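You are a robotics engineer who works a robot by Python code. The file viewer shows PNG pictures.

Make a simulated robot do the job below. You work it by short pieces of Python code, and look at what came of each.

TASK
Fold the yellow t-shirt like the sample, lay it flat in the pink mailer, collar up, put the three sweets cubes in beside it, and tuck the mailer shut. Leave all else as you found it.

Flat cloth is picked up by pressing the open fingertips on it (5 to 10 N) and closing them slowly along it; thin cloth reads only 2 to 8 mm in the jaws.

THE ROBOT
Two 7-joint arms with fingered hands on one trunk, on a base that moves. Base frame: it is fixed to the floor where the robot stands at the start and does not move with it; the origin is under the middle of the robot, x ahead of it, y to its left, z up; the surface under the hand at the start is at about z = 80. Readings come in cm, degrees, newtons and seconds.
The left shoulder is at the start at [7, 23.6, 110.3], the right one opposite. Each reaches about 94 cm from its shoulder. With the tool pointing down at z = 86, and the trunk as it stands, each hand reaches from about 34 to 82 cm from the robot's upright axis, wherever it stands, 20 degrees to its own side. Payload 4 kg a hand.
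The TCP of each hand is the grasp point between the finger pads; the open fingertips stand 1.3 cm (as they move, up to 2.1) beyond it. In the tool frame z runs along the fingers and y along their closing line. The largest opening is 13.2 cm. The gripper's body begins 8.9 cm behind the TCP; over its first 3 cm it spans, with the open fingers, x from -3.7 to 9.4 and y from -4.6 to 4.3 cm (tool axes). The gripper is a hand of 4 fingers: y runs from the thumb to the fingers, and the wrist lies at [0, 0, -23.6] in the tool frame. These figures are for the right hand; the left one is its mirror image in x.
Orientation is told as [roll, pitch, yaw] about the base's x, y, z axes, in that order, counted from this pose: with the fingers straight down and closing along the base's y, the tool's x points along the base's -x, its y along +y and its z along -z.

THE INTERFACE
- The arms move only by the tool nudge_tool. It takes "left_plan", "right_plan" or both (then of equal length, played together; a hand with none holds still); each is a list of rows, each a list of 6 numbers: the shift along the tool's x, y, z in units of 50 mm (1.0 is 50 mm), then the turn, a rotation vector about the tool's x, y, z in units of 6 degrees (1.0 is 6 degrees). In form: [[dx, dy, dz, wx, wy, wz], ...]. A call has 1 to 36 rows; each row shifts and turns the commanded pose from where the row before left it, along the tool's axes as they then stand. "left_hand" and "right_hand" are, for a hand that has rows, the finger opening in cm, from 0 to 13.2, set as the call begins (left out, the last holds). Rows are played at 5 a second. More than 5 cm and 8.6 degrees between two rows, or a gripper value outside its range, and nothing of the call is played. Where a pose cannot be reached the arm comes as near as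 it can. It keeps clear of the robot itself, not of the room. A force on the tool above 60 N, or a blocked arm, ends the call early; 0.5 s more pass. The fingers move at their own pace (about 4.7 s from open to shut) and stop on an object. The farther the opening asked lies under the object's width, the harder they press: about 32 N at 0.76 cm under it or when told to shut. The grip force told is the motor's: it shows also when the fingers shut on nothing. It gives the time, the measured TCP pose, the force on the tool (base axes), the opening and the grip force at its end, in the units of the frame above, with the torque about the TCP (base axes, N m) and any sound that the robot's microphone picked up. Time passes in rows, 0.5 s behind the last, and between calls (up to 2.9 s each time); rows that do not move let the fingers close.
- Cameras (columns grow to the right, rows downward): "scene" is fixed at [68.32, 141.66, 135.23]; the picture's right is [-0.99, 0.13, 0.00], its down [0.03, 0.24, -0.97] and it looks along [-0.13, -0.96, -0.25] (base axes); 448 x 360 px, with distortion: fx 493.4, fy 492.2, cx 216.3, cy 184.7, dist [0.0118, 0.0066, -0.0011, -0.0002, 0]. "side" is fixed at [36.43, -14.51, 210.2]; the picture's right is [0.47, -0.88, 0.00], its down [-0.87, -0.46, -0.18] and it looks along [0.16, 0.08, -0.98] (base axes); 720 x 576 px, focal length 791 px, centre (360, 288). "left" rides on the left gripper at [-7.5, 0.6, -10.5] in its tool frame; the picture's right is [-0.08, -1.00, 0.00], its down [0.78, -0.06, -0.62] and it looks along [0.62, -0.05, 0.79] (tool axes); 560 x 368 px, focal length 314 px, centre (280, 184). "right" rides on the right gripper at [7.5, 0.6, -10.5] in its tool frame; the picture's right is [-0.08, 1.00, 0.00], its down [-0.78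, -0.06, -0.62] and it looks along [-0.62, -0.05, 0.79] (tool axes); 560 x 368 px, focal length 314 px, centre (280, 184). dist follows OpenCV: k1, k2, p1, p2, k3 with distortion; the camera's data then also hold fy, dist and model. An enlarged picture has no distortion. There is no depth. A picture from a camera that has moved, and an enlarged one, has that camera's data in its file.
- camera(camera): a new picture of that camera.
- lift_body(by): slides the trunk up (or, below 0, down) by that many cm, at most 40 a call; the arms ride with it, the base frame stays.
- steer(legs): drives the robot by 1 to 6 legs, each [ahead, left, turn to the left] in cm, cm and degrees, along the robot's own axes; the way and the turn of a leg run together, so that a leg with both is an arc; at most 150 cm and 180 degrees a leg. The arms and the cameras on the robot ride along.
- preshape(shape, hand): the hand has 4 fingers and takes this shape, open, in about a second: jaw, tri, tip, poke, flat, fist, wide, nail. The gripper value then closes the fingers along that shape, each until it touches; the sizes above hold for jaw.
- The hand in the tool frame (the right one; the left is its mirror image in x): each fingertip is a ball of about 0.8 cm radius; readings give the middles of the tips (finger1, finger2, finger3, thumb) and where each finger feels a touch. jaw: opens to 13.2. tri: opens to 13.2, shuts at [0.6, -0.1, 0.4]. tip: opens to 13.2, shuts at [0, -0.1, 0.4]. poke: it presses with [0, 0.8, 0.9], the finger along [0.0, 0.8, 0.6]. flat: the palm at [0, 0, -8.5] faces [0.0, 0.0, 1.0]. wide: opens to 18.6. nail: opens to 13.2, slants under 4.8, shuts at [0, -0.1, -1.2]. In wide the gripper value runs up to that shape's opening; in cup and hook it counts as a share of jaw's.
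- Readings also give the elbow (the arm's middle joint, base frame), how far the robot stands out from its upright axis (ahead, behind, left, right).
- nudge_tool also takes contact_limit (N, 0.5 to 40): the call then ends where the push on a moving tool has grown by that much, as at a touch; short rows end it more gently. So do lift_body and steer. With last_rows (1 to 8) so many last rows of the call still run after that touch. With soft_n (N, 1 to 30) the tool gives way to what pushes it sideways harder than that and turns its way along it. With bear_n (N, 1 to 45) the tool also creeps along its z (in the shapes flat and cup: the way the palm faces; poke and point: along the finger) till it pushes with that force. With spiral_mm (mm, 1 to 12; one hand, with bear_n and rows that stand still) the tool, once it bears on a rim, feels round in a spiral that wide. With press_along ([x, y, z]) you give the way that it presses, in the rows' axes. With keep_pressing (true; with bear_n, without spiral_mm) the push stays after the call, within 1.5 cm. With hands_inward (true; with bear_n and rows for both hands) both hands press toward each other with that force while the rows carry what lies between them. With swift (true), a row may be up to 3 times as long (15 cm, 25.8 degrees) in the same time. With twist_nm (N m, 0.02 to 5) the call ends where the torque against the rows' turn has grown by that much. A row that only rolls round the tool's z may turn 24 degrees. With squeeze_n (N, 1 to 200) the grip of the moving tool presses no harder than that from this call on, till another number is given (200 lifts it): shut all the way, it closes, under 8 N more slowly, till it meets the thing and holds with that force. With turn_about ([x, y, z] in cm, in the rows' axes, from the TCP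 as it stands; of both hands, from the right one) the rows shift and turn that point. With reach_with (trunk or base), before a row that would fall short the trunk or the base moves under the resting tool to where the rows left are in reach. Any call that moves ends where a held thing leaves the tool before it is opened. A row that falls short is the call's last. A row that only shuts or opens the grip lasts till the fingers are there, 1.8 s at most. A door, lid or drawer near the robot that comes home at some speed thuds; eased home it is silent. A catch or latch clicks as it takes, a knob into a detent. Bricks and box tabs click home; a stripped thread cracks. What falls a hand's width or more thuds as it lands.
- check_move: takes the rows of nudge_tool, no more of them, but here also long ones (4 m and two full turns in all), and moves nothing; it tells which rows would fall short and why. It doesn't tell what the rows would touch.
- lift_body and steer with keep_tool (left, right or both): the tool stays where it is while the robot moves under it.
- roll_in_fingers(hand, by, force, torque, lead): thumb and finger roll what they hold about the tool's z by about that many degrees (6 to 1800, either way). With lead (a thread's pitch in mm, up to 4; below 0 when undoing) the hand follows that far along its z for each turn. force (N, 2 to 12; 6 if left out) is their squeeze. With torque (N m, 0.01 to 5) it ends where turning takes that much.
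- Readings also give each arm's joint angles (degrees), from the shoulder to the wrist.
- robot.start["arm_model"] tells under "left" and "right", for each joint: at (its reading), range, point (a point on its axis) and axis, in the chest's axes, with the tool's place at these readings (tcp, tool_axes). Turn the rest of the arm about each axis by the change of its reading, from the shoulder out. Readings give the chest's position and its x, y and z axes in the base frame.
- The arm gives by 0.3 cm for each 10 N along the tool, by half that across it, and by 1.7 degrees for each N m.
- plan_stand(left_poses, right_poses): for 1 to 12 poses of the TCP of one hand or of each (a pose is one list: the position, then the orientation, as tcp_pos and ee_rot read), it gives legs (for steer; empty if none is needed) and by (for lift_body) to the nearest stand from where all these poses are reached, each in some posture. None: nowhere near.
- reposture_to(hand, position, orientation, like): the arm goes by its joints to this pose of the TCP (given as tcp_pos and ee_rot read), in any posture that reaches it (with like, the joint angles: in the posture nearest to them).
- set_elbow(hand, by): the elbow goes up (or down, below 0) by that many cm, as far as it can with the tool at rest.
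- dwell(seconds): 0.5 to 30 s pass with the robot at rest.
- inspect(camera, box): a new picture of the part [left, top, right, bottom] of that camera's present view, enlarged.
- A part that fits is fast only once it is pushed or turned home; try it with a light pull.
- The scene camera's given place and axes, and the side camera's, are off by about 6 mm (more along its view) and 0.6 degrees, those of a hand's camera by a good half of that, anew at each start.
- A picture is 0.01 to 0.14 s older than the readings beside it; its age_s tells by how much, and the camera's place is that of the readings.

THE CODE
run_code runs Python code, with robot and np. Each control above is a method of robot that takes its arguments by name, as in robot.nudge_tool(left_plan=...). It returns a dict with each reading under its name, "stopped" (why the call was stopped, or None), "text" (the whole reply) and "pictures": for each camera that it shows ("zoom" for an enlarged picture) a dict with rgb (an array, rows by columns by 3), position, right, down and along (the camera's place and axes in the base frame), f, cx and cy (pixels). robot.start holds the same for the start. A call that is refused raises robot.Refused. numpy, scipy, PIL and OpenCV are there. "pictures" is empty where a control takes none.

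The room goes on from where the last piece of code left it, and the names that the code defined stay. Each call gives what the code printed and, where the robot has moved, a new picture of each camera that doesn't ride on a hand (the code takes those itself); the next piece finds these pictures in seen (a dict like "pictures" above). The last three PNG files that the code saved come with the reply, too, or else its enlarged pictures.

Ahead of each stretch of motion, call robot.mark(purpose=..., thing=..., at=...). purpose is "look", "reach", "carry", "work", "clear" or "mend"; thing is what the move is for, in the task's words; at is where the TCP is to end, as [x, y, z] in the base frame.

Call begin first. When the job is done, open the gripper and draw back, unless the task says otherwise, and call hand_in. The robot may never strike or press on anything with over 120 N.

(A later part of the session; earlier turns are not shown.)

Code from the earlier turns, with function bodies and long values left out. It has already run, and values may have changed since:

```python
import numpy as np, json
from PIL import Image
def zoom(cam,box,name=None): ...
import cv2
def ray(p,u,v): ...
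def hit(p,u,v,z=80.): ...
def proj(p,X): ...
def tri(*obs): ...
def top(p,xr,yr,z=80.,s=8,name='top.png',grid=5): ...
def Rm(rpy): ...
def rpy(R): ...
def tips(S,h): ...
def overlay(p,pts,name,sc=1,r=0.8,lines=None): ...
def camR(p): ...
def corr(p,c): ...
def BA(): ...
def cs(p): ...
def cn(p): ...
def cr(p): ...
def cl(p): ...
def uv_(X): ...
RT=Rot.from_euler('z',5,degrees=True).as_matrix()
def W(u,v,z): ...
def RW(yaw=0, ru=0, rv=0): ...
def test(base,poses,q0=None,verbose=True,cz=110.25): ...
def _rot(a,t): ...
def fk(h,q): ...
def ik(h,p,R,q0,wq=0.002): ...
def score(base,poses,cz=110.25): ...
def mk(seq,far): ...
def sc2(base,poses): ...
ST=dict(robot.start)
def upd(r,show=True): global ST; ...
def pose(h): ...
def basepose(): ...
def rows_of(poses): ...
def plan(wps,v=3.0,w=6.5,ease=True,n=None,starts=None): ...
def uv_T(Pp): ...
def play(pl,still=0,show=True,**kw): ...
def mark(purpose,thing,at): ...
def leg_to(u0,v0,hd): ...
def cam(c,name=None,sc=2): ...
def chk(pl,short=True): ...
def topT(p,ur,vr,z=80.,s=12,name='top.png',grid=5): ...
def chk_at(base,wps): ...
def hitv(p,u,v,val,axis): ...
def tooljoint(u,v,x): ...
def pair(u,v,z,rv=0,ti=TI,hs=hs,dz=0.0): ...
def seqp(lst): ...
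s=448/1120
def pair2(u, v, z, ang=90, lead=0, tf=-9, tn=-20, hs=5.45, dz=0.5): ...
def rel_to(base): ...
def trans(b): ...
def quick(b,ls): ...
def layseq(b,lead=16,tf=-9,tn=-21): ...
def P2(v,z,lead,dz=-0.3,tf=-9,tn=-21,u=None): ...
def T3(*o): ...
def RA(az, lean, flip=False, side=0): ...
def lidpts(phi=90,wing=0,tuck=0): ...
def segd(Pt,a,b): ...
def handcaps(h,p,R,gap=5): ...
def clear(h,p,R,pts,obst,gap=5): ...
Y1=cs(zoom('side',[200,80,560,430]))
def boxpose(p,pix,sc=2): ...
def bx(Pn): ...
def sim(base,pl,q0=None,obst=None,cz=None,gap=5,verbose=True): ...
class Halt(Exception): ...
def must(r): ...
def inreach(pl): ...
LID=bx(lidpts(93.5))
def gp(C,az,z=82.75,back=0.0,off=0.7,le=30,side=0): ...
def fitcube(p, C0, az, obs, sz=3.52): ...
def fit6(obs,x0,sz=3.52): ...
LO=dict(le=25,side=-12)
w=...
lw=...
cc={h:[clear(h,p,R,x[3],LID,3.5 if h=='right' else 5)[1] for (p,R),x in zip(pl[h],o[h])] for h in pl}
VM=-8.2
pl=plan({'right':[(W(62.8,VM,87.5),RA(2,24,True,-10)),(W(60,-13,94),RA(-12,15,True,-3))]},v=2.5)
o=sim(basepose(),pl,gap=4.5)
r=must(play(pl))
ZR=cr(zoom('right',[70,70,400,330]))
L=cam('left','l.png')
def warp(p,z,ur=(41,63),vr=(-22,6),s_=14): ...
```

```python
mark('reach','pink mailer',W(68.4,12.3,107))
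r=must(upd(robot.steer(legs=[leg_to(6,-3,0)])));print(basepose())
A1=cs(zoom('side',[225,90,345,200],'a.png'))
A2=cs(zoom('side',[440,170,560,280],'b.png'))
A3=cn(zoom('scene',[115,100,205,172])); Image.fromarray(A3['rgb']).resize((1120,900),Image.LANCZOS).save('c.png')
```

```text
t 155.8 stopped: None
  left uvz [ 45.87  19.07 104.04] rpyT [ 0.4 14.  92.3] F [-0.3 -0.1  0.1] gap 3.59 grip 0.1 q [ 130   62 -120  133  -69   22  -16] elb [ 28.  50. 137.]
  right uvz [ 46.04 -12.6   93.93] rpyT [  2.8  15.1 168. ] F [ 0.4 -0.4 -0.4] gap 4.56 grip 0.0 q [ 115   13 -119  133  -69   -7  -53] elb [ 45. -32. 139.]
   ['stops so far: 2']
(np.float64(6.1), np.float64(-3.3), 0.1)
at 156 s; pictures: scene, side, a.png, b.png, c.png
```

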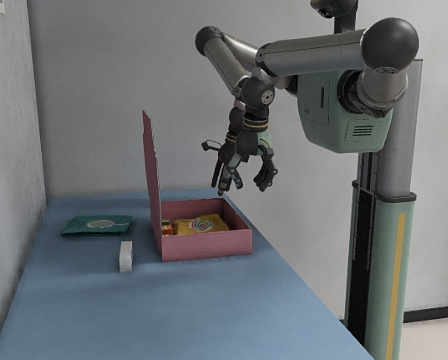

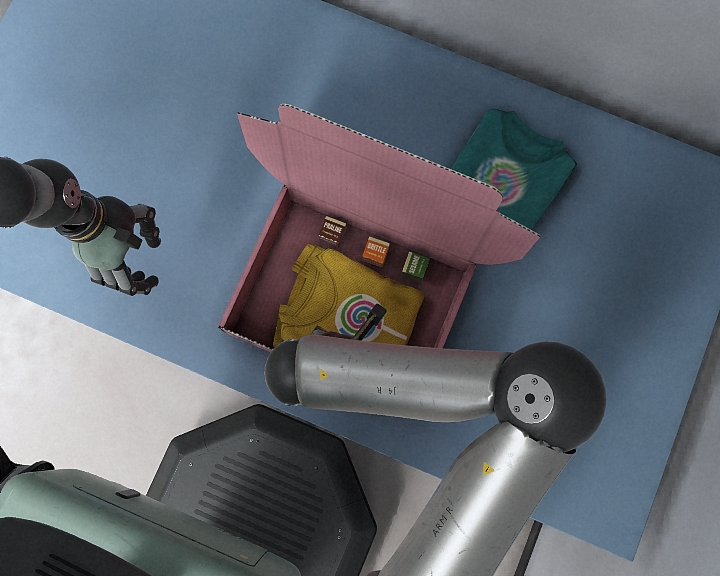

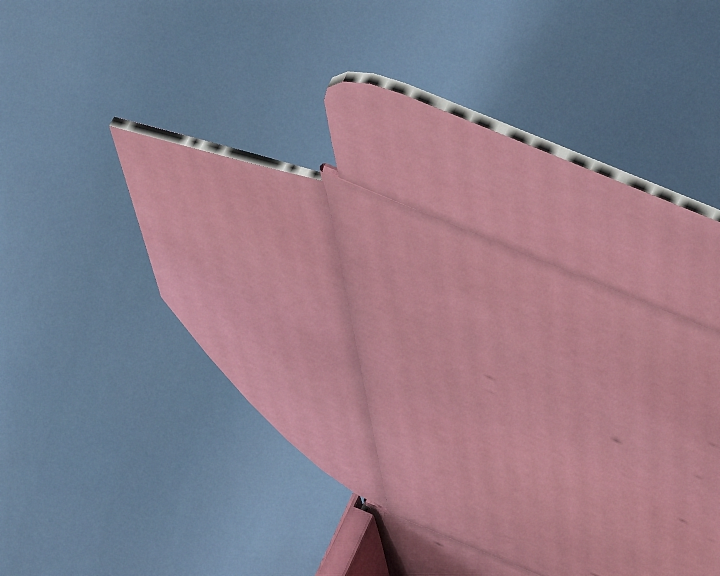

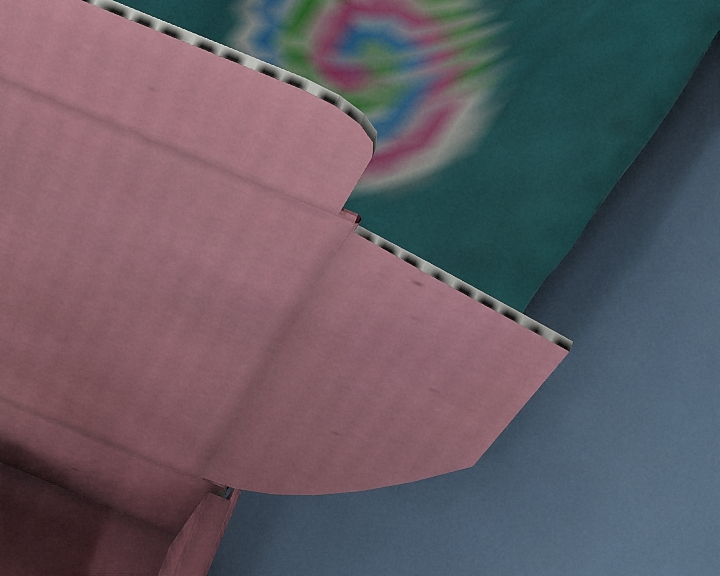

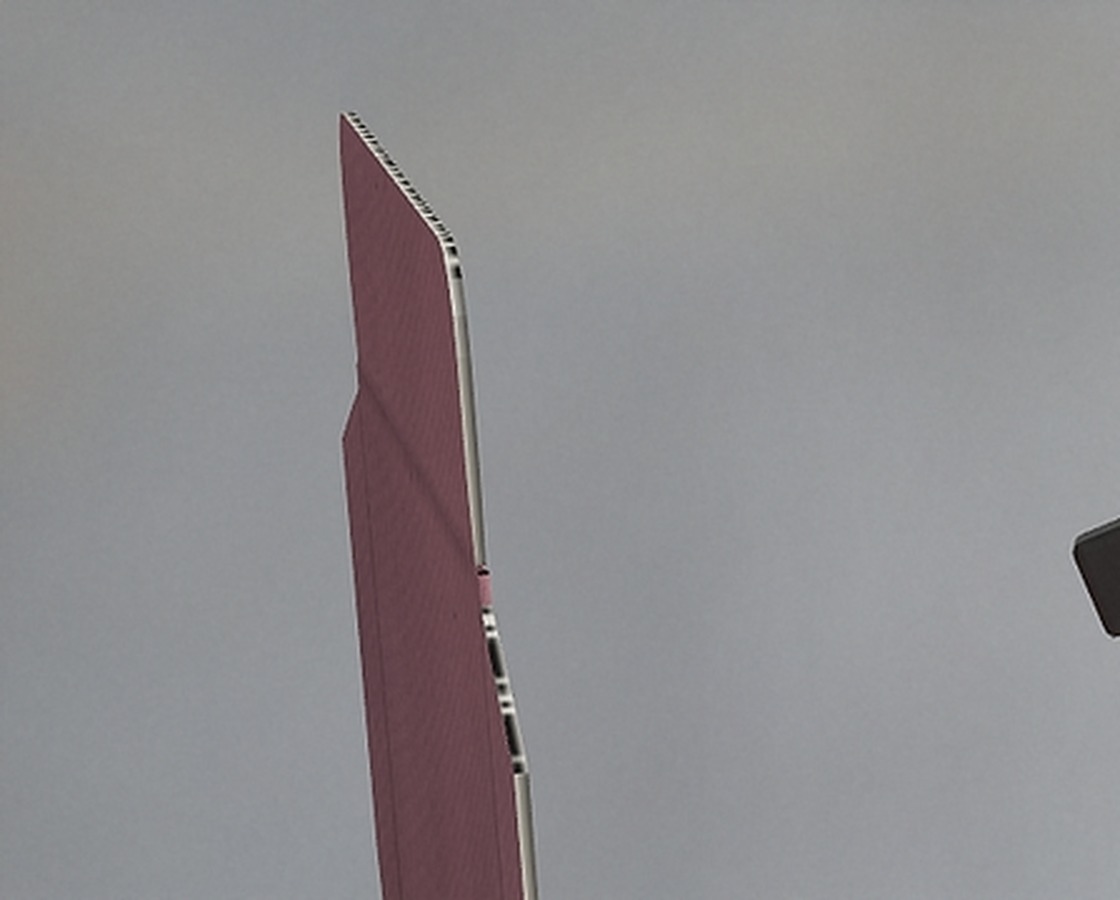

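```python
lidL=T3((A1,323,166),(A3,483*s,571*s));wL=T3((A1,112,122),(A3,519*s,772*s));wR=T3((A2,571,346),(A3,346*s,438*s));print(lidL,wL,wR)
Y=cs(seen['side'])
print('BL',uv_(hit(A1,356,494,87.62)),'BR',uv_(hit(A2,240,491,87.62)))
HU=67.28; HZ=87.65
phi=90+np.degrees(np.arctan2(lidL[0][0]-HU,lidL[0][2]-HZ));print('phi',phi)
def onlid(p,u,v,off=-0.15):
    o,d=ray(p,u,v);o=o@RT;d=d@RT;c,s_=np.cos(np.radians(phi)),np.sin(np.radians(phi));n=np.array([s_,0,c]);H=np.array([HU,0,HZ])
    X=o+d*(((H-o)@n+off)/(d@n)); return np.array([(X-H)@[-c,0,s_],X[1]]).round(2)
for n,p,q in[('creaseL top',A1,(325,190)),('creaseL bot',A1,(378,470)),('wingL kink',A1,(161,297)),('wingL tip',A1,(111,126)),('wingL c1',A1,(240,398)),('wingL c2',A1,(300,452)),('wingL c3',A1,(350,490)),('flapL base',A1,(340,175)),('flap crease',A1,(600,283)),('flap top',A1,(560,152)),('hinge',A1,(480,553)),('creaseR top',A2,(345,235)),('creaseR bot',A2,(208,455)),('wingR tip',A2,(569,351)),('flapR base',A2,(341,211)),('wingR kink',A2,(473,466))]:
    print(n,onlid(p,*q))
```

```text
(array([ 68.51,   8.07, 112.42]), [0.0, 0.0]) (array([ 68.5 ,  14.4 , 109.45]), [0.03, 0.03]) (array([ 68.55, -29.69, 109.4 ]), [0.01, 0.01])
BL [67.43  9.18 87.62] BR [ 67.44 -24.56  87.62]
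phi 92.85203088235124
creaseL top [23.7   8.04]
creaseL bot [3.99 8.01]
wingL kink [11.14 14.26]
wingL tip [22.19 14.25]
wingL c1 [ 5.35 12.42]
wingL c2 [ 2.7 10.7]
wingL c3 [1.08 9.16]
flapL base [25.05  7.51]
flap crease [24.9   0.38]
flap top [31.66  1.3 ]
hinge [0.18 4.83]
creaseR top [ 23.84 -23.25]
creaseR bot [  3.05 -23.1 ]
wingR tip [ 22.26 -29.62]
flapR base [ 25.24 -22.86]
wingR kink [ 11.28 -29.62]
at 156 s; pictures: none, as the robot has not moved
```

```python
VC={'left':8.03,'right':-23.25}; SG={'left':1,'right':-1}
OFF={'left':np.array([0.,0,0.5]),'right':np.zeros(3)}
ev=np.array([0,1.,0])
def lidax(phi): 
    c,s_=np.cos(np.radians(phi)),np.sin(np.radians(phi)); return np.array([-c,0,s_]),np.array([-s_,0,-c])
def wingpose(h,th,phi,s_=20.,w=4.3,tau=25,back=0.,n=0.):
    es,en=lidax(phi); t=np.radians(th); sg=SG[h]
    ew=sg*np.cos(t)*ev+np.sin(t)*en; nw=-sg*np.sin(t)*ev+np.cos(t)*en
    z=-np.cos(np.radians(tau))*es-np.sin(np.radians(tau))*ew; R=np.stack([np.cross(nw,z),nw,z],1)
    p=np.array([HU,VC[h],HZ])+s_*es+w*ew-back*z+n*nw+OFF[h]
    return (RT@p,RT@R)
def lidpts2(phi,wl=0,wr=0,tuck=0):
    es,en=lidax(phi);H=np.array([HU,0,HZ]);pts=[]
    for t in np.arange(0,25,1.):
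        for v in np.arange(VC['right'],VC['left']+.1,.98): pts.append(H+t*es+v*ev)
    for t in np.arange(0,24.5,.7):
        wm=np.interp(t,[0,1.1,2.7,5.35,11.2,22.2,24.3],[0,1.1,2.7,4.4,6.3,6.3,0])
        for w in np.linspace(0,wm,8):
            for h,a in(('left',wl),('right',wr)): pts.append(H+t*es+(VC[h]+SG[h]*w*np.cos(np.radians(a)))*ev+w*np.sin(np.radians(a))*en)
    for t in np.linspace(0,6.8,9):
        for v in np.arange(-22.86,7.6,.98): pts.append(H+24.9*es+t*(np.cos(np.radians(tuck))*es+np.sin(np.radians(tuck))*en)+v*ev)
    return np.array(pts)
LID=lidpts2(phi)
pre={h:wingpose(h,0,phi,back=6.5) for h in VC}
app={'left':[(W(56,18,112),RW(91,-20)),(pre['left'][0]+W(-4,1,1.5),pre['left'][1]),pre['left']],'right':[(W(54,-25,106),RW(125,15,-5)),(pre['right'][0]+W(-4,-1,1.5),pre['right'][1]),pre['right']]}
pl=plan(app,v=3.5,w=7.5)
o=sim(basepose(),pl,gap=3.5)
fold={h:[wingpose(h,0,phi)]+[wingpose(h,t,phi) for t in np.arange(15,116,12.5)]+[wingpose(h,112,phi,back=7)] for h in VC}
chk({h:pl[h]+fold[h] for h in pl})
o2=sim(basepose(),fold,q0={h:o[h][-1][0] for h in o},gap=1)
P0=lidpts2(phi,0,0);P0=P0[(P0[:,1]<8.1)&(P0[:,1]>-23.3)]
for h in fold: print(h,[clear(h,p,R,x[3],P0,1)[1] for (p,R),x in zip(fold[h],o2[h])],[int(x[3][3][1]) for x in o[h][::3]+o2[h]])
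```

```text
left maxerr 0.0 arm clr 18.8 hand clr 3.6 min elbow v 35 end q [ 123.   30. -124.   71.  -66.   53.  -43.] elb [ 40.  35. 142.]
right maxerr 0.0 arm clr 16.0 hand clr 3.2 min elbow v -54 end q [ 122.   34. -126.   62.  -77.   55.  -61.] elb [ 40. -44. 141.]
check: ['every row is in reach']
left maxerr 0.0 arm clr 11.5 hand clr -0.9 min elbow v 27 end q [ 128.   15. -108.  101.  -83.   13.  103.] elb [ 40.  27. 147.]
right maxerr 0.0 arm clr 11.2 hand clr -0.8 min elbow v -53 end q [ 129.   29. -110.  108.  -83.   10.   97.] elb [ 38. -41. 146.]
left [1.5, 1.5, 1.5, 1.5, 1.5, 1.5, 1.4, 1.2, 0.8, 0.4, 3.3] [49, 48, 47, 45, 43, 40, 35, 36, 39, 41, 41, 40, 39, 37, 33, 30, 26, 26]
right [1.5, 1.5, 1.5, 1.5, 1.5, 1.5, 1.4, 1.2, 0.9, 0.4, 3.2] [-32, -42, -51, -53, -52, -49, -43, -45, -49, -51, -52, -52, -51, -50, -47, -44, -40, -40]
at 156 s; pictures: scene, side
```

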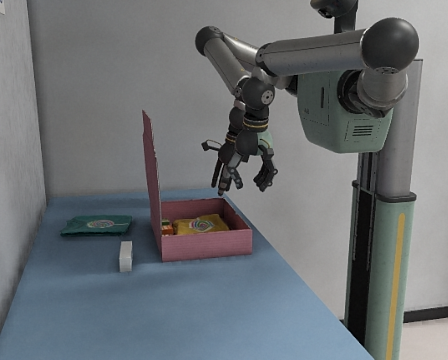

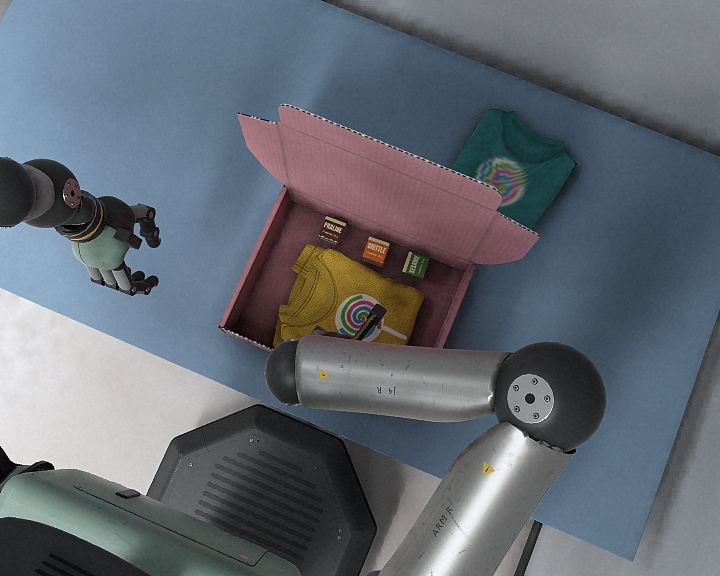

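```python
import inspect as _i
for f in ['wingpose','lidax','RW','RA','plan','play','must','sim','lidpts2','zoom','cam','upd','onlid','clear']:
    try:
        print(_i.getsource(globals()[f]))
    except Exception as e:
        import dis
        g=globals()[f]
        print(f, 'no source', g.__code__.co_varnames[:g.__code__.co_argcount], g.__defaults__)
print(pose('left'),pose('right'))
print({k:len(v) for k,v in pl.items()})
print(pre)
a=zoom('scene',[90,100,290,275],'z_scene')
b=zoom('side',[200,80,560,430],'z_side')
```

```text
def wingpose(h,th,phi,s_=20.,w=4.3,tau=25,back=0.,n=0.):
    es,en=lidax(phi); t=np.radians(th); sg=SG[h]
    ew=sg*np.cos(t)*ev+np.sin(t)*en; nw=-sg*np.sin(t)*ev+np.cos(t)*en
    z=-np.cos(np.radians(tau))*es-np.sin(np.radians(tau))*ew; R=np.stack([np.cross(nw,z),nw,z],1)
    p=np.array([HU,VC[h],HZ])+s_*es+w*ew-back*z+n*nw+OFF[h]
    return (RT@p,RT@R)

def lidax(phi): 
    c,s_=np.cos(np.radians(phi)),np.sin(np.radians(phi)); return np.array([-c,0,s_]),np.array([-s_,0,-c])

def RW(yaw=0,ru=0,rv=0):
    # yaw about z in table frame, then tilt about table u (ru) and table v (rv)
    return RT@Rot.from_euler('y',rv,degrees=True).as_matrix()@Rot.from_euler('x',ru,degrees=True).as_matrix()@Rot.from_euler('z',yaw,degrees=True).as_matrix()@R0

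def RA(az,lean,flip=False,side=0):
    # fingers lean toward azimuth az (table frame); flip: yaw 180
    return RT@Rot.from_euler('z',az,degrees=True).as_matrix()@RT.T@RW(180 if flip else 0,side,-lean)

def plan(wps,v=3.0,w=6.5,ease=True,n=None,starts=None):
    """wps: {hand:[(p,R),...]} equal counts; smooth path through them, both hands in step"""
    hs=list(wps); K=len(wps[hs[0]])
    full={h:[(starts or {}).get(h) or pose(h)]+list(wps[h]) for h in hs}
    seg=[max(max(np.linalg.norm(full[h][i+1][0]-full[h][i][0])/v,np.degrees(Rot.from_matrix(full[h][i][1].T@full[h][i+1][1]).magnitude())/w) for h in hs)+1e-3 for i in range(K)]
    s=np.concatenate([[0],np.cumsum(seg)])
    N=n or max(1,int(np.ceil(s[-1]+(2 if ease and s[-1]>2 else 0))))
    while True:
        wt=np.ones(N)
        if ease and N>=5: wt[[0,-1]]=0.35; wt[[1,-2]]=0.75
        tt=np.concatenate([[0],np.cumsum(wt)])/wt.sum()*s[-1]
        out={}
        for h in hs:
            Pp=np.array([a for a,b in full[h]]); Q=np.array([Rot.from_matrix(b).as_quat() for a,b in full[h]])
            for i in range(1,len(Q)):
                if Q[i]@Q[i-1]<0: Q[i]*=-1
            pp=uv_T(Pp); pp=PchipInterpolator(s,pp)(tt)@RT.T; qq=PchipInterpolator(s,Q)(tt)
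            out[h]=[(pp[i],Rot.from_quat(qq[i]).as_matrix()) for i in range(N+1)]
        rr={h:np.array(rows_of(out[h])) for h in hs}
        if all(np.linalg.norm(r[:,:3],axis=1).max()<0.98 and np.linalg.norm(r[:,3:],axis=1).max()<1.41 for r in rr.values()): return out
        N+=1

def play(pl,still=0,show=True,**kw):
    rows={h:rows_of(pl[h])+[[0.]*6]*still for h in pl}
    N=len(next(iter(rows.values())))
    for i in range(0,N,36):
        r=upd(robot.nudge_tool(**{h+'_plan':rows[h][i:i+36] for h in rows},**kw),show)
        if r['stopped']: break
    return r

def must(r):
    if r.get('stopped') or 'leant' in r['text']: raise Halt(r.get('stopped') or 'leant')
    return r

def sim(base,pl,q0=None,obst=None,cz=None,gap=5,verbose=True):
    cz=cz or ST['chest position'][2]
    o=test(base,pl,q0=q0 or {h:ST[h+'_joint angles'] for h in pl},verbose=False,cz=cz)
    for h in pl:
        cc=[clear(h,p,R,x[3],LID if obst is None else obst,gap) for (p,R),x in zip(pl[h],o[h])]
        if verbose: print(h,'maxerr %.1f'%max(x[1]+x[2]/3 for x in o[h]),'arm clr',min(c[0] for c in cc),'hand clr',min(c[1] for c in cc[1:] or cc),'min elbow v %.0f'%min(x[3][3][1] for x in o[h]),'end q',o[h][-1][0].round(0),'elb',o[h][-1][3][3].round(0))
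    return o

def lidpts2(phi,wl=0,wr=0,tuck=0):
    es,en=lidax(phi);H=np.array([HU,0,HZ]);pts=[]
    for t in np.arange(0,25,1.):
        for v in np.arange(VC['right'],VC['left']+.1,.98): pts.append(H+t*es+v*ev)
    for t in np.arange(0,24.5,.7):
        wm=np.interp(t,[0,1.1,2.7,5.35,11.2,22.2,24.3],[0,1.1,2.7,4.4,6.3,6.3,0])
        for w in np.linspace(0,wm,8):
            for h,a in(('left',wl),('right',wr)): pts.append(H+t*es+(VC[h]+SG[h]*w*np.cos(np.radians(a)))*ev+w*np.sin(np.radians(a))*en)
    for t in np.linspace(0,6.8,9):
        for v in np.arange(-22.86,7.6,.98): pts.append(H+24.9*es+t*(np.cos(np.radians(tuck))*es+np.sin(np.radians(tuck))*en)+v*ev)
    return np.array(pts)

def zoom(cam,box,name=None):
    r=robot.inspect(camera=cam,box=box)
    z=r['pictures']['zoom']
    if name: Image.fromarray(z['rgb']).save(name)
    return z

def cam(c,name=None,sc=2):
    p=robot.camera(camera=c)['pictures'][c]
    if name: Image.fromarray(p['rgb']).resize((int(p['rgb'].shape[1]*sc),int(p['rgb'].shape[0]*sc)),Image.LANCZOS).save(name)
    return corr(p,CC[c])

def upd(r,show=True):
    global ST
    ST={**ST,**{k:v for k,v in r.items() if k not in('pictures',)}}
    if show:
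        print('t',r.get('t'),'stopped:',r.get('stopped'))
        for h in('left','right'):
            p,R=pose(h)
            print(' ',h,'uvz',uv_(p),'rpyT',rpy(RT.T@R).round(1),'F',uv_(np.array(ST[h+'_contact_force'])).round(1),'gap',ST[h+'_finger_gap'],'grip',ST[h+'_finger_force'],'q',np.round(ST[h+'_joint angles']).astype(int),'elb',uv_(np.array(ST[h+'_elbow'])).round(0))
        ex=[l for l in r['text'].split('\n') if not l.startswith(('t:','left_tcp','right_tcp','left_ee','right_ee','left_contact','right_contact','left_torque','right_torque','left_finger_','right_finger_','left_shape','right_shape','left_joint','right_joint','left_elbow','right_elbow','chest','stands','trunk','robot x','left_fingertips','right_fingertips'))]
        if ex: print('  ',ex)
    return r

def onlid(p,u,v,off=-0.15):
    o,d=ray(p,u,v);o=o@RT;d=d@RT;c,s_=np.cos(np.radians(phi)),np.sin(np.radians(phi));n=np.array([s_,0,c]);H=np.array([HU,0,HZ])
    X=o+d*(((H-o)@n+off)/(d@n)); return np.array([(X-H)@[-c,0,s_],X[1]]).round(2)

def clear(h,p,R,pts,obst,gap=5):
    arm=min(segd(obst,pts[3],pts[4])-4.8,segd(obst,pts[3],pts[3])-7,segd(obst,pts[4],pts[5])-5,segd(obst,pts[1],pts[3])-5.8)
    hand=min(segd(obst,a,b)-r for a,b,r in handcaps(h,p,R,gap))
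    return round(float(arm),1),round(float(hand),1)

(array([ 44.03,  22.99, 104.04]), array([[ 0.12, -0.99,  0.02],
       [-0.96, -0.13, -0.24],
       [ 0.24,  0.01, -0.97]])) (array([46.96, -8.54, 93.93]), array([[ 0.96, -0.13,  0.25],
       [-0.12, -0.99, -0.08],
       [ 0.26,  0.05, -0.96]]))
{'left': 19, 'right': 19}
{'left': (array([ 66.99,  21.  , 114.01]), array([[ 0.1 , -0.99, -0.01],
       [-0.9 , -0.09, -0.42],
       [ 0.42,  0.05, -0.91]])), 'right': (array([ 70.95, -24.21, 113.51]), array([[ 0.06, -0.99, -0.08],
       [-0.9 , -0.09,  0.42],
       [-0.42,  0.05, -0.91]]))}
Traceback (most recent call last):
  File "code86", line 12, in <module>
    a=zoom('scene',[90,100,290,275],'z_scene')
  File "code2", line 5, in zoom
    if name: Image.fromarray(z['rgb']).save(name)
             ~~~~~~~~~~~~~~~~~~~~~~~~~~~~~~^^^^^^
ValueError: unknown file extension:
at 156 s; pictures: 309_zoom.png
```

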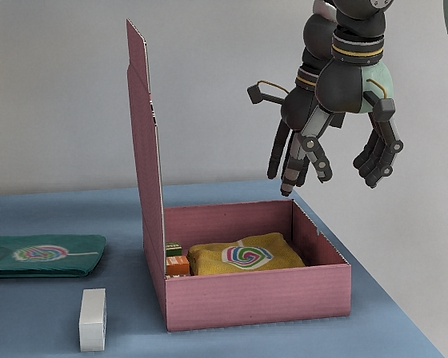

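```python
b=zoom('side',[200,80,560,430],'z_side.png')
a=zoom('scene',[90,100,290,275],'z_scene.png')
cr_=cam('right','r.png')
print(OFF,SG,basepose(),phi)
o=sim(basepose(),pl,gap=3.5)
for h in pl: print(h,[tuple(uv_(p).round(0)) for p,R in pl[h]])
print(robot.start.keys())
print(ST['text'])
```

```text
{'left': array([0. , 0. , 0.5]), 'right': array([0., 0., 0.])} {'left': 1, 'right': -1} (np.float64(6.1), np.float64(-3.3), 0.1) 92.85203088235124
left maxerr 0.0 arm clr 18.8 hand clr 3.6 min elbow v 35 end q [ 123.   30. -124.   71.  -66.   53.  -43.] elb [ 40.  35. 142.]
right maxerr 0.0 arm clr 16.0 hand clr 3.2 min elbow v -54 end q [ 122.   34. -126.   62.  -77.   55.  -61.] elb [ 40. -44. 141.]
left [(np.float64(46.0), np.float64(19.0), np.float64(104.0)), (np.float64(46.0), np.float64(19.0), np.float64(104.0)), (np.float64(47.0), np.float64(19.0), np.float64(105.0)), (np.float64(48.0), np.float64(19.0), np.float64(106.0)), (np.float64(50.0), np.float64(19.0), np.float64(108.0)), (np.float64(51.0), np.float64(19.0), np.float64(109.0)), (np.float64(52.0), np.float64(19.0), np.float64(110.0)), (np.float64(53.0), np.float64(18.0), np.float64(110.0)), (np.float64(55.0), np.float64(18.0), np.float64(111.0)), (np.float64(56.0), np.float64(18.0), np.float64(112.0)), (np.float64(57.0), np.float64(18.0), np.float64(113.0)), (np.float64(58.0), np.float64(18.0), np.float64(113.0)), (np.float64(59.0), np.float64(17.0), np.float64(114.0)), (np.float64(61.0), np.float64(17.0), np.float64(115.0)), (np.float64(62.0), np.float64(17.0), np.float64(115.0)), (np.float64(64.0), np.float64(16.0), np.float64(115.0)), (np.float64(66.0), np.float64(16.0), np.float64(115.0)), (np.float64(68.0), np.float64(15.0), np.float64(114.0)), (np.float64(69.0), np.float64(15.0), np.float64(114.0))]
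right [(np.float64(46.0), np.float64(-13.0), np.float64(94.0)), (np.float64(46.0), np.float64(-13.0), np.float64(94.0)), (np.float64(47.0), np.float64(-15.0), np.float64(96.0)), (np.float64(48.0), np.float64(-16.0), np.float64(97.0)), (np.float64(48.0), np.float64(-18.0), np.float64(99.0)), (np.float64(49.0), np.float64(-20.0), np.float64(100.0)), (np.float64(50.0), np.float64(-21.0), np.float64(102.0)), (np.float64(52.0), np.float64(-22.0), np.float64(103.0)), (np.float64(53.0), np.float64(-24.0), np.float64(105.0)), (np.float64(54.0), np.float64(-25.0), np.float64(106.0)), (np.float64(55.0), np.float64(-26.0), np.float64(108.0)), (np.float64(57.0), np.float64(-28.0), np.float64(109.0)), (np.float64(58.0), np.float64(-29.0), np.float64(111.0)), (np.float64(60.0), np.float64(-30.0), np.float64(113.0)), (np.float64(62.0), np.float64(-31.0), np.float64(114.0)), (np.float64(63.0), np.float64(-31.0), np.float64(115.0)), (np.float64(66.0), np.float64(-31.0), np.float64(115.0)), (np.float64(68.0), np.float64(-31.0), np.float64(114.0)), (np.float64(69.0), np.float64(-30.0), np.float64(114.0))]
dict_keys(['stopped', 'text', 't', 'left_tcp_pos', 'left_ee_rot', 'left_contact_force', 'left_torque', 'left_finger_gap', 'left_finger_force', 'left_shape', 'left_fingertips', 'left_joint angles', 'left_elbow', 'right_tcp_pos', 'right_ee_rot', 'right_contact_force', 'right_torque', 'right_finger_gap', 'right_finger_force', 'right_shape', 'right_fingertips', 'right_joint angles', 'right_elbow', 'trunk travel left (down, up)', 'robot x, y, heading', 'stands out', 'chest position', 'chest axes', 'pictures', 'arm_model'])
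t: 155.8
left_tcp_pos: [44.03, 22.99, 104.04]
left_ee_rot: [0.4, 14.0, 97.3]
left_contact_force: [-0.3, -0.1, 0.1]
left_torque: [0.04, -0.08, 0.0]
left_finger_gap: 3.59
left_finger_force: 0.1
left_shape: jaw
left_fingertips: [[-2.26, 2.49, 0.45], [0.09, 2.49, 0.48], [2.32, 2.54, 0.51], [0.07, -2.66, 0.27]]
left_joint angles: [129.7, 62.4, -119.5, 133.2, -68.8, 21.8, -16.0]
left_elbow: [23.71, 51.8, 136.9]
right_tcp_pos: [46.96, -8.54, 93.93]
right_ee_rot: [2.8, 15.1, 173.0]
right_contact_force: [0.4, -0.4, -0.4]
right_torque: [0.06, 0.07, 0.0]
right_finger_gap: 4.56
right_finger_force: 0.0
right_shape: jaw
right_fingertips: [[2.29, 3.14, 0.45], [-0.11, 3.11, 0.51], [-2.36, 3.01, 0.62], [-0.05, -3.14, 0.31]]
right_joint angles: [114.8, 13.4, -118.7, 132.8, -68.8, -7.1, -52.8]
right_elbow: [47.58, -28.29, 139.29]
trunk travel left (down, up): [-74.1, 19.9]
robot x, y, heading: [6.39, -2.73, 5.1]
stands out: [47.0, 29.0, 61.0, 37.0]
chest position: [6.62, -2.86, 126.19]
chest axes: [[0.996, 0.0896, -0.0027], [-0.0896, 0.996, -0.0011], [0.0026, 0.0013, 1.0]]
stops so far: 2
at 156 s; pictures: z_side.png, z_scene.png, r.png
```

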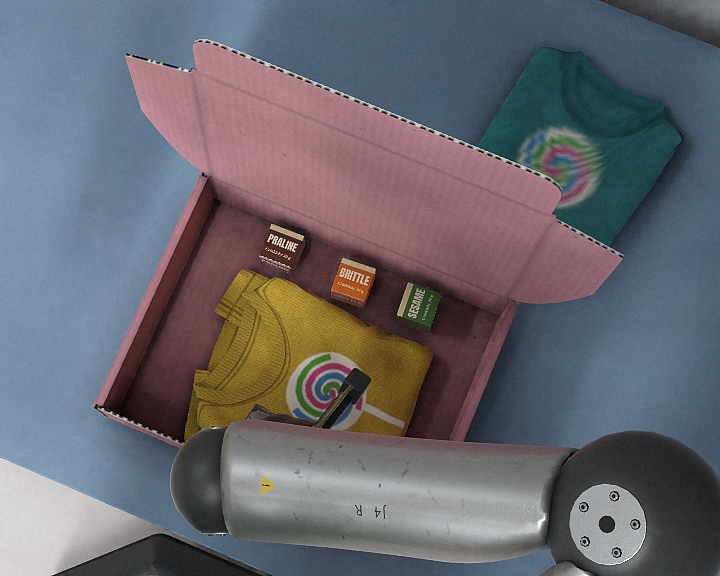

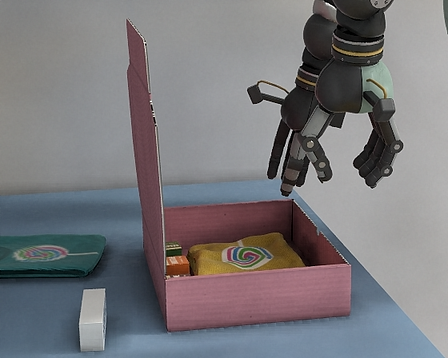

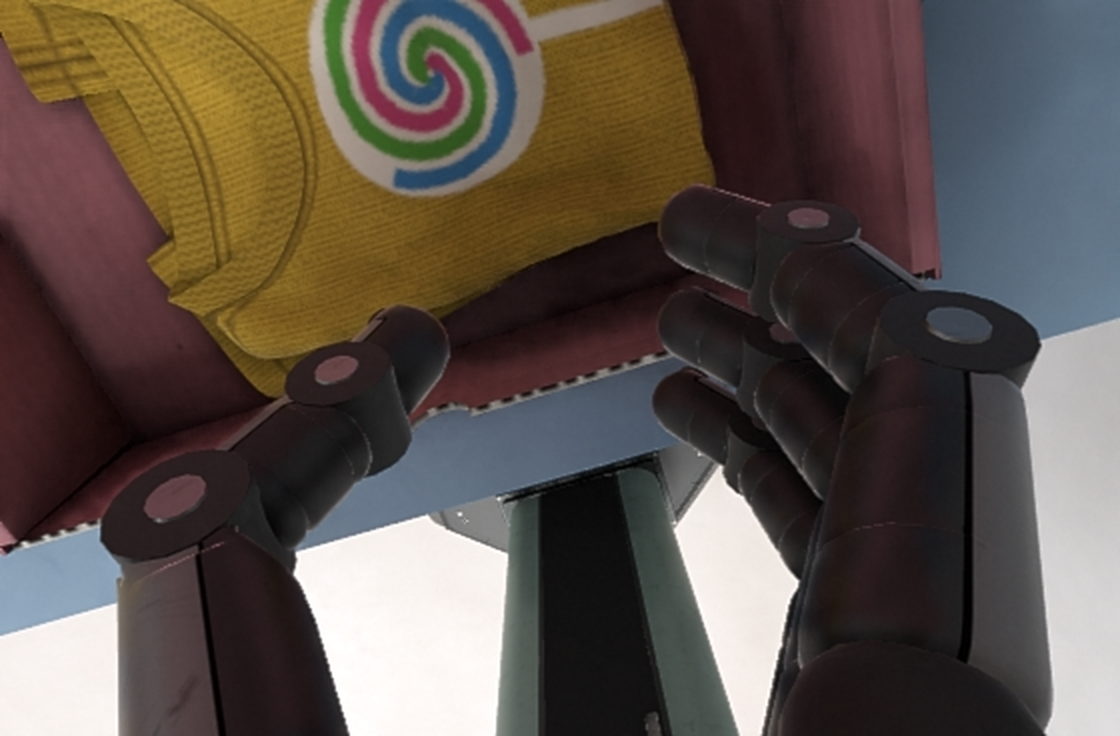

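```python
mark('reach','side wings of the pink mailer',wingpose('right',0,phi)[0])
r=must(play(pl,left_hand=3.5,right_hand=3.5))
cl_=cam('left','l.png'); cr_=cam('right','r.png')
a=zoom('scene',[90,60,290,275],'z_scene.png')
```

```text
t 160.6 stopped: None
  left uvz [ 68.64  15.06 113.96] rpyT [ 3.1 24.8 91.4] F [ 0.1 -0.2 -0.1] gap 3.59 grip 0.1 q [ 123   32 -122   73  -68   51  -43] elb [ 40.  36. 142.]
  right uvz [ 68.57 -30.21 113.47] rpyT [  3.3 -25.2  88.6] F [ 0.1 -0.1  0. ] gap 3.55 grip 0.0 q [ 126   35 -130   68  -71   56  -55] elb [ 39. -45. 142.]
   ["left joints allow a turn about the tool's z of: [150.0, -220.0]", "right joints allow a turn about the tool's z of: [230.0, -130.0]", 'stops so far: 2']
at 161 s; pictures: scene, side, l.png, r.png, z_scene.png
```

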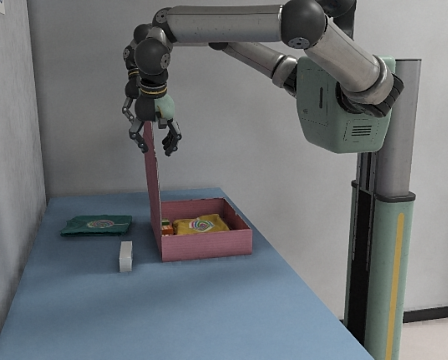

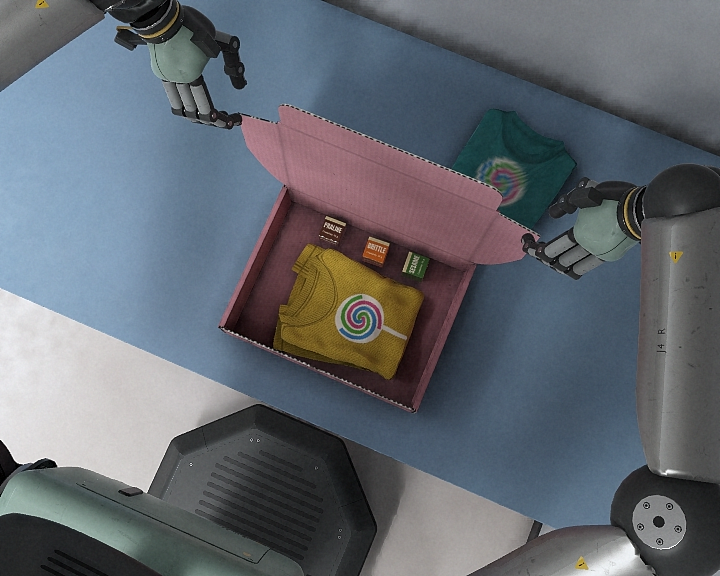

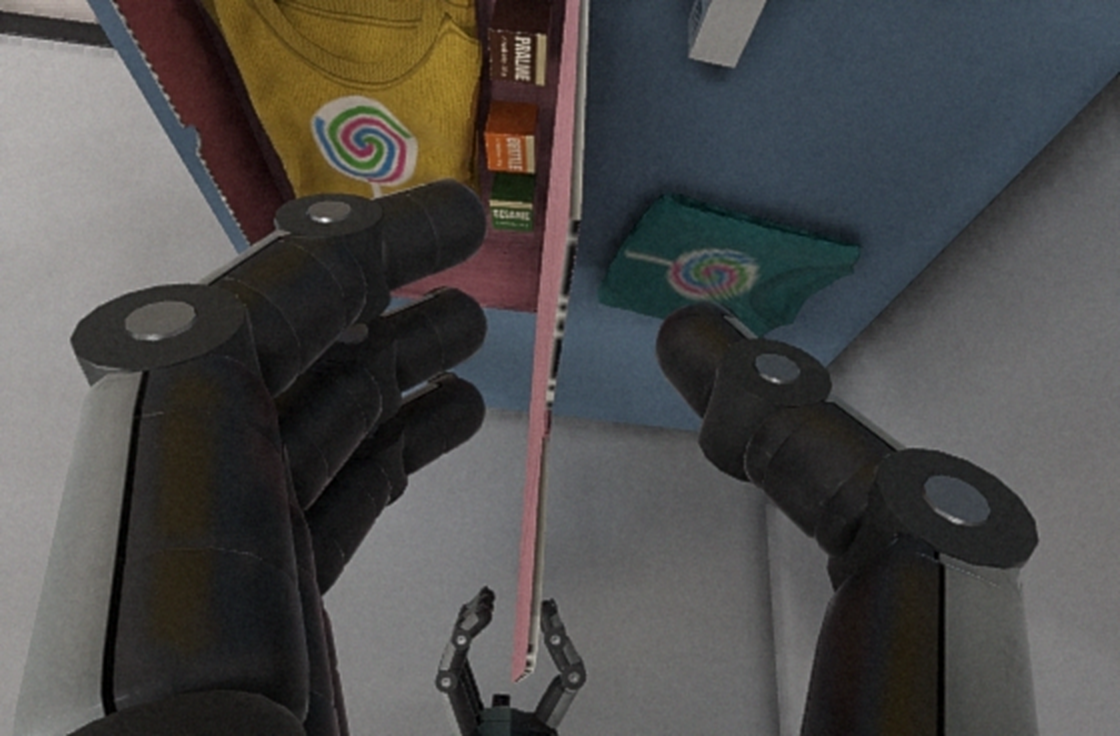

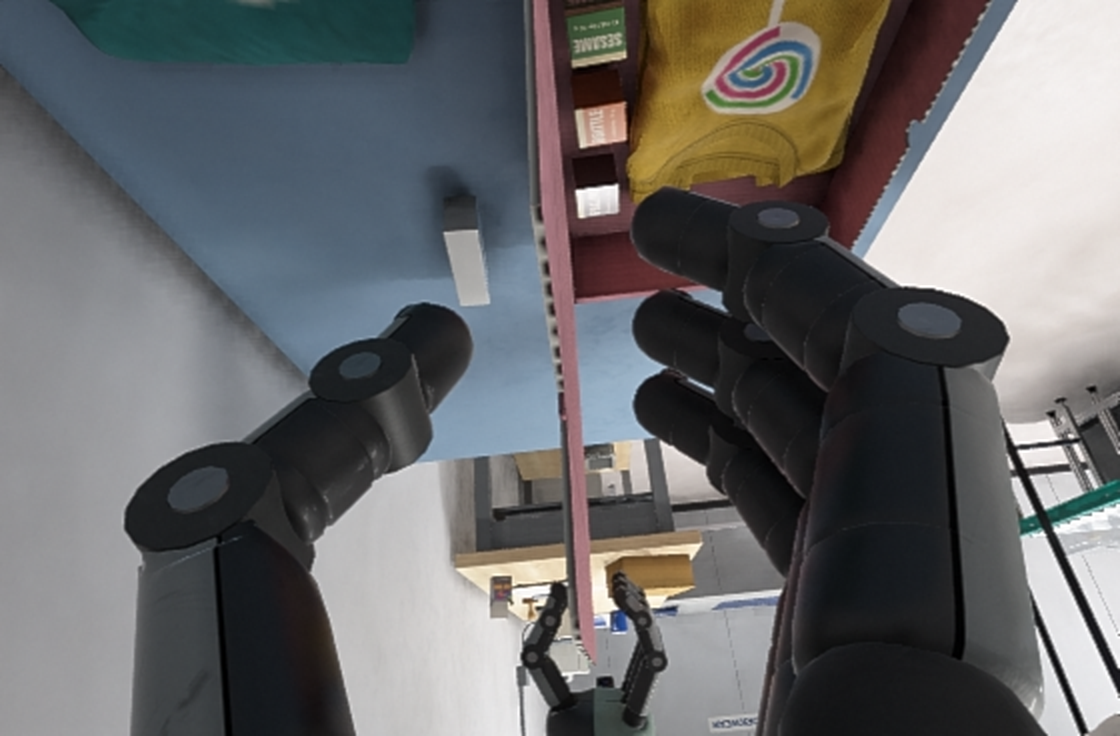

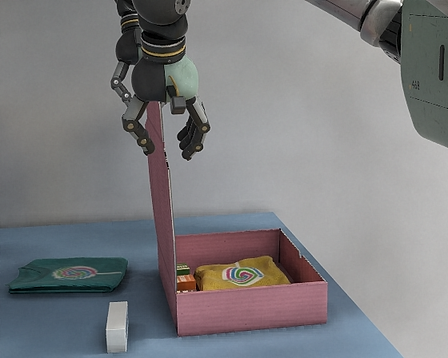

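```python
es,en=lidax(phi)
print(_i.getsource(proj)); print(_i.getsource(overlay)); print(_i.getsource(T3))
for h,c in (('left',cl_),('right',cr_)):
    for s_,w in ((22.2,6.3),(24.3,0),(11.2,6.3)):
        X=RT@(np.array([HU,VC[h],HZ])+s_*es+SG[h]*w*ev)
        print(h,s_,w,np.array(proj(c,X))*2)
print(onlid)
```

```text
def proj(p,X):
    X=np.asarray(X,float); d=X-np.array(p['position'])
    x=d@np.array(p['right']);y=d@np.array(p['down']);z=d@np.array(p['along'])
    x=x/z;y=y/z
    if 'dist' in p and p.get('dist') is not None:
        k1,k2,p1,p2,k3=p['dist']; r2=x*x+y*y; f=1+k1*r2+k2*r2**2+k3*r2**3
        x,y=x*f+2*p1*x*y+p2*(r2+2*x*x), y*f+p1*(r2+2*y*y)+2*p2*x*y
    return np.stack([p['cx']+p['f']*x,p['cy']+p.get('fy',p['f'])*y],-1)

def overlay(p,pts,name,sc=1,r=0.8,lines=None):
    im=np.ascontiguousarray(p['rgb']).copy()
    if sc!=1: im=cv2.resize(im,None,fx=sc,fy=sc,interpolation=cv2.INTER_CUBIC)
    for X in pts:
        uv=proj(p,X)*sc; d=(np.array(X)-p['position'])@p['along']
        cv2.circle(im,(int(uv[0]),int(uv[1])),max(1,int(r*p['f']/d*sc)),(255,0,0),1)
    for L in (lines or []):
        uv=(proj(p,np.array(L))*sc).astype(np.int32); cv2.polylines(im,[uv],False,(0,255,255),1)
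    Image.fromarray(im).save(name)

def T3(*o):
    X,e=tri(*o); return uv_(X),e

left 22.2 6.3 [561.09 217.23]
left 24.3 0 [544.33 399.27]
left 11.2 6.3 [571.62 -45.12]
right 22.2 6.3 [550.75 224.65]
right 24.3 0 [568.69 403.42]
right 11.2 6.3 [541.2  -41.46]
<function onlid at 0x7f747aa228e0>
at 161 s; pictures: none, as the robot has not moved
```

```python
phi=93.5
HS=('left','right')
pl=plan({h:[wingpose(h,0,phi)] for h in HS},v=1.6)
r=must(play(pl,contact_limit=5))
cl_=cam('left','l.png'); cr_=cam('right','r.png')
a=zoom('scene',[90,60,290,275],'z_scene.png')
```

```text
t 164.4 stopped: None
  left uvz [ 68.45  12.26 108.16] rpyT [ 3.9 25.1 91.7] F [-0.  -0.2  0.6] gap 3.59 grip 0.1 q [ 116   32 -118   76  -64   44  -38] elb [ 41.  36. 139.]
  right uvz [ 68.48 -27.66 107.67] rpyT [  3.5 -24.7  88.6] F [-0.  -0.2  0.3] gap 3.55 grip 0.1 q [ 119   38 -125   74  -66   48  -49] elb [ 40. -46. 139.]
   ["left joints allow a turn about the tool's z of: [150.0, -220.0]", "right joints allow a turn about the tool's z of: [230.0, -140.0]", 'stops so far: 2']
at 164 s; pictures: scene, side, l.png, r.png, z_scene.png
```

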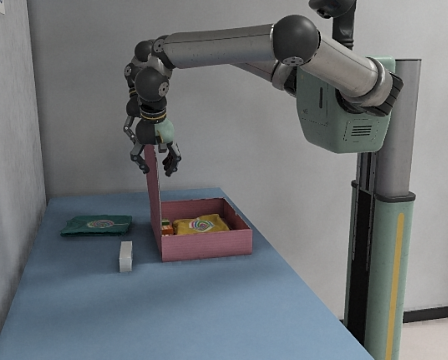

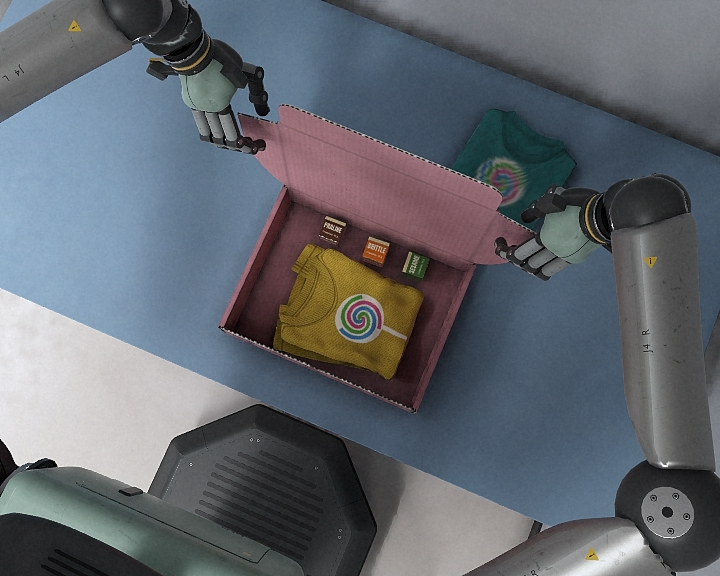

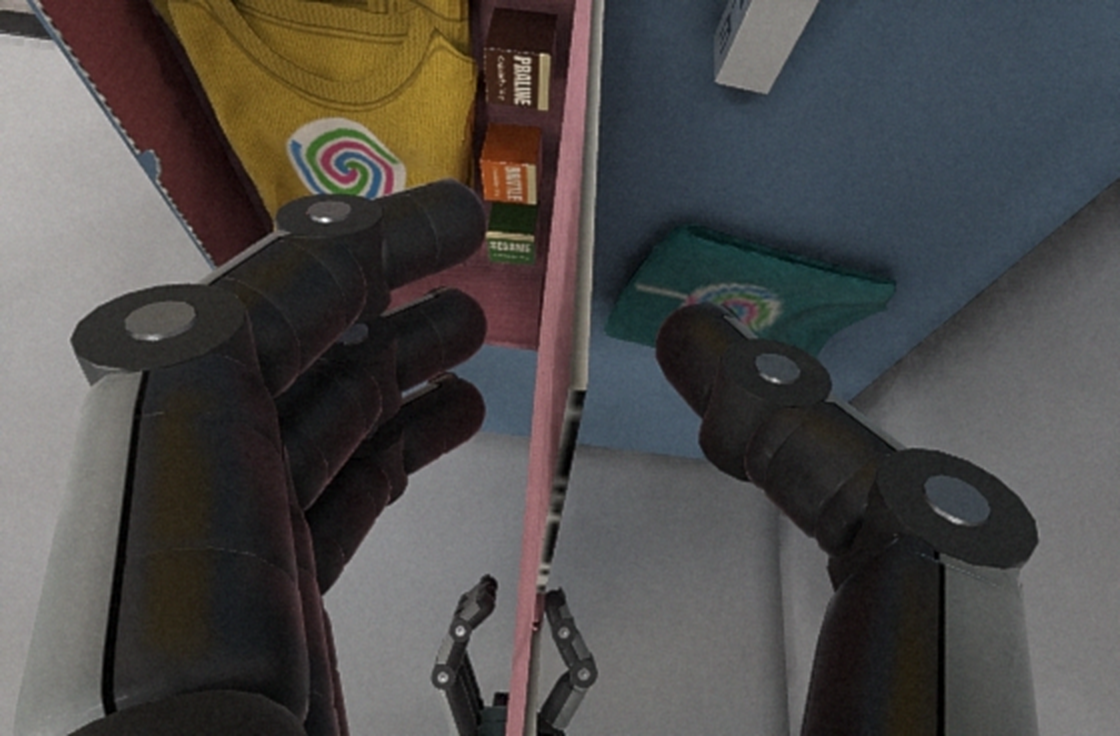

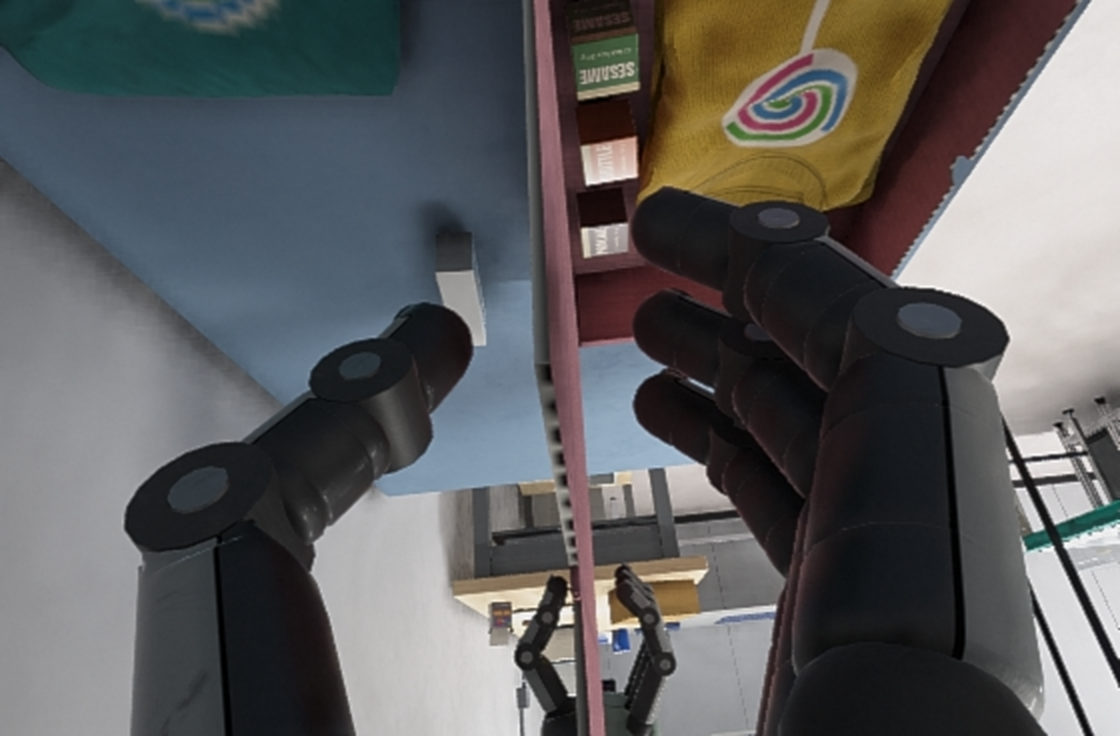

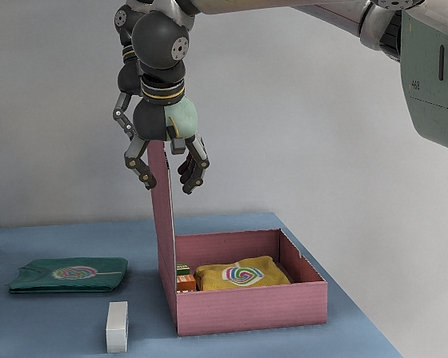

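```python
ths=[0,0,0,0,2,6,12,19,26,33,40,47,54,61,66,70]
pl={h:[pose(h)]+[wingpose(h,t,phi) for t in ths] for h in HS}
print(inreach(pl))
o=sim(basepose(),{h:pl[h]+[wingpose(h,t,phi) for t in range(75,116,5)] for h in HS},gap=1)
mark('work','side wings of the pink mailer',wingpose('right',115,phi)[0])
r=must(play(pl,left_hand=0.9,right_hand=0.9,contact_limit=12))
cl_=cam('left','l.png'); cr_=cam('right','r.png')
a=zoom('scene',[90,60,290,275],'z_scene.png')
print(r['text'])
```

```text
check: ['every row is in reach']
None
left maxerr 0.0 arm clr 11.2 hand clr -0.8 min elbow v 26 end q [ 118.   15. -108.   96.  -83.    5.  103.] elb [ 43.  26. 142.]
right maxerr 0.0 arm clr 10.9 hand clr -0.7 min elbow v -52 end q [ 118.   28. -109.  103.  -83.    2.   97.] elb [ 41. -41. 141.]
t 168.2 stopped: None
  left uvz [ 64.45   9.82 108.33] rpyT [  0.9  22.  160.5] F [ 0.2  6.6 -0.6] gap 0.9 grip 3.2 q [ 116   38 -104  110  -71    3   53] elb [ 39.  39. 139.]
  right uvz [ 64.38 -24.92 107.81] rpyT [  1.5 -21.8  19.1] F [-0.1 -5.4 -0.2] gap 0.86 grip 2.9 q [ 118   50 -107  111  -70    4   44] elb [ 35. -52. 137.]
   ['left_touch: [-, -, [2.46, 0.77, 0.77], [-0.3, -1.0, 0.3]]', 'right_touch: [-, -, [-2.52, 0.44, 0.5], [0.22, -0.62, 0.2]]', "left joints allow a turn about the tool's z of: [230.0, -120.0]", "right joints allow a turn about the tool's z of: [130.0, -220.0]", 'stops so far: 2']
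t: 168.2
left_tcp_pos: [63.35, 15.4, 108.33]
left_ee_rot: [0.9, 22.0, 165.5]
left_contact_force: [-0.4, 6.6, -0.6]
left_torque: [-0.12, -0.05, -0.09]
left_finger_gap: 0.9
left_finger_force: 3.2
left_shape: jaw
left_fingertips: [[-2.33, 0.85, 0.43], [-0.02, 0.82, 0.37], [2.3, 1.29, 0.65], [-0.05, -1.58, 0.42]]
left_touch: [-, -, [2.46, 0.77, 0.77], [-0.3, -1.0, 0.3]]
left_joint angles: [116.5, 37.9, -104.2, 109.7, -70.8, 3.2, 53.2]
left_elbow: [35.91, 42.31, 138.6]
right_tcp_pos: [66.31, -19.21, 107.81]
right_ee_rot: [1.5, -21.8, 24.1]
right_contact_force: [0.4, -5.4, -0.2]
right_torque: [0.07, -0.03, 0.06]
right_finger_gap: 0.86
right_finger_force: 2.9
right_shape: jaw
right_fingertips: [[2.34, 0.94, 0.41], [0.09, 0.87, 0.34], [-2.22, 1.12, 0.56], [0.03, -1.32, 0.23]]
right_touch: [-, -, [-2.52, 0.44, 0.5], [0.22, -0.62, 0.2]]
right_joint angles: [118.2, 49.7, -107.4, 111.3, -70.2, 4.5, 43.5]
right_elbow: [39.8, -48.31, 137.1]
left joints allow a turn about the tool's z of: [230.0, -120.0]
right joints allow a turn about the tool's z of: [130.0, -220.0]
trunk travel left (down, up): [-74.1, 19.9]
robot x, y, heading: [6.4, -2.73, 5.1]
stands out: [62.0, 29.0, 50.0, 56.0]
chest position: [6.8, -3.01, 126.21]
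chest axes: [[0.996, 0.0896, -0.0037], [-0.0896, 0.996, 0.0003], [0.0037, 0.0001, 1.0]]
stops so far: 2
at 169 s; pictures: scene, side, l.png, r.png, z_scene.png
```

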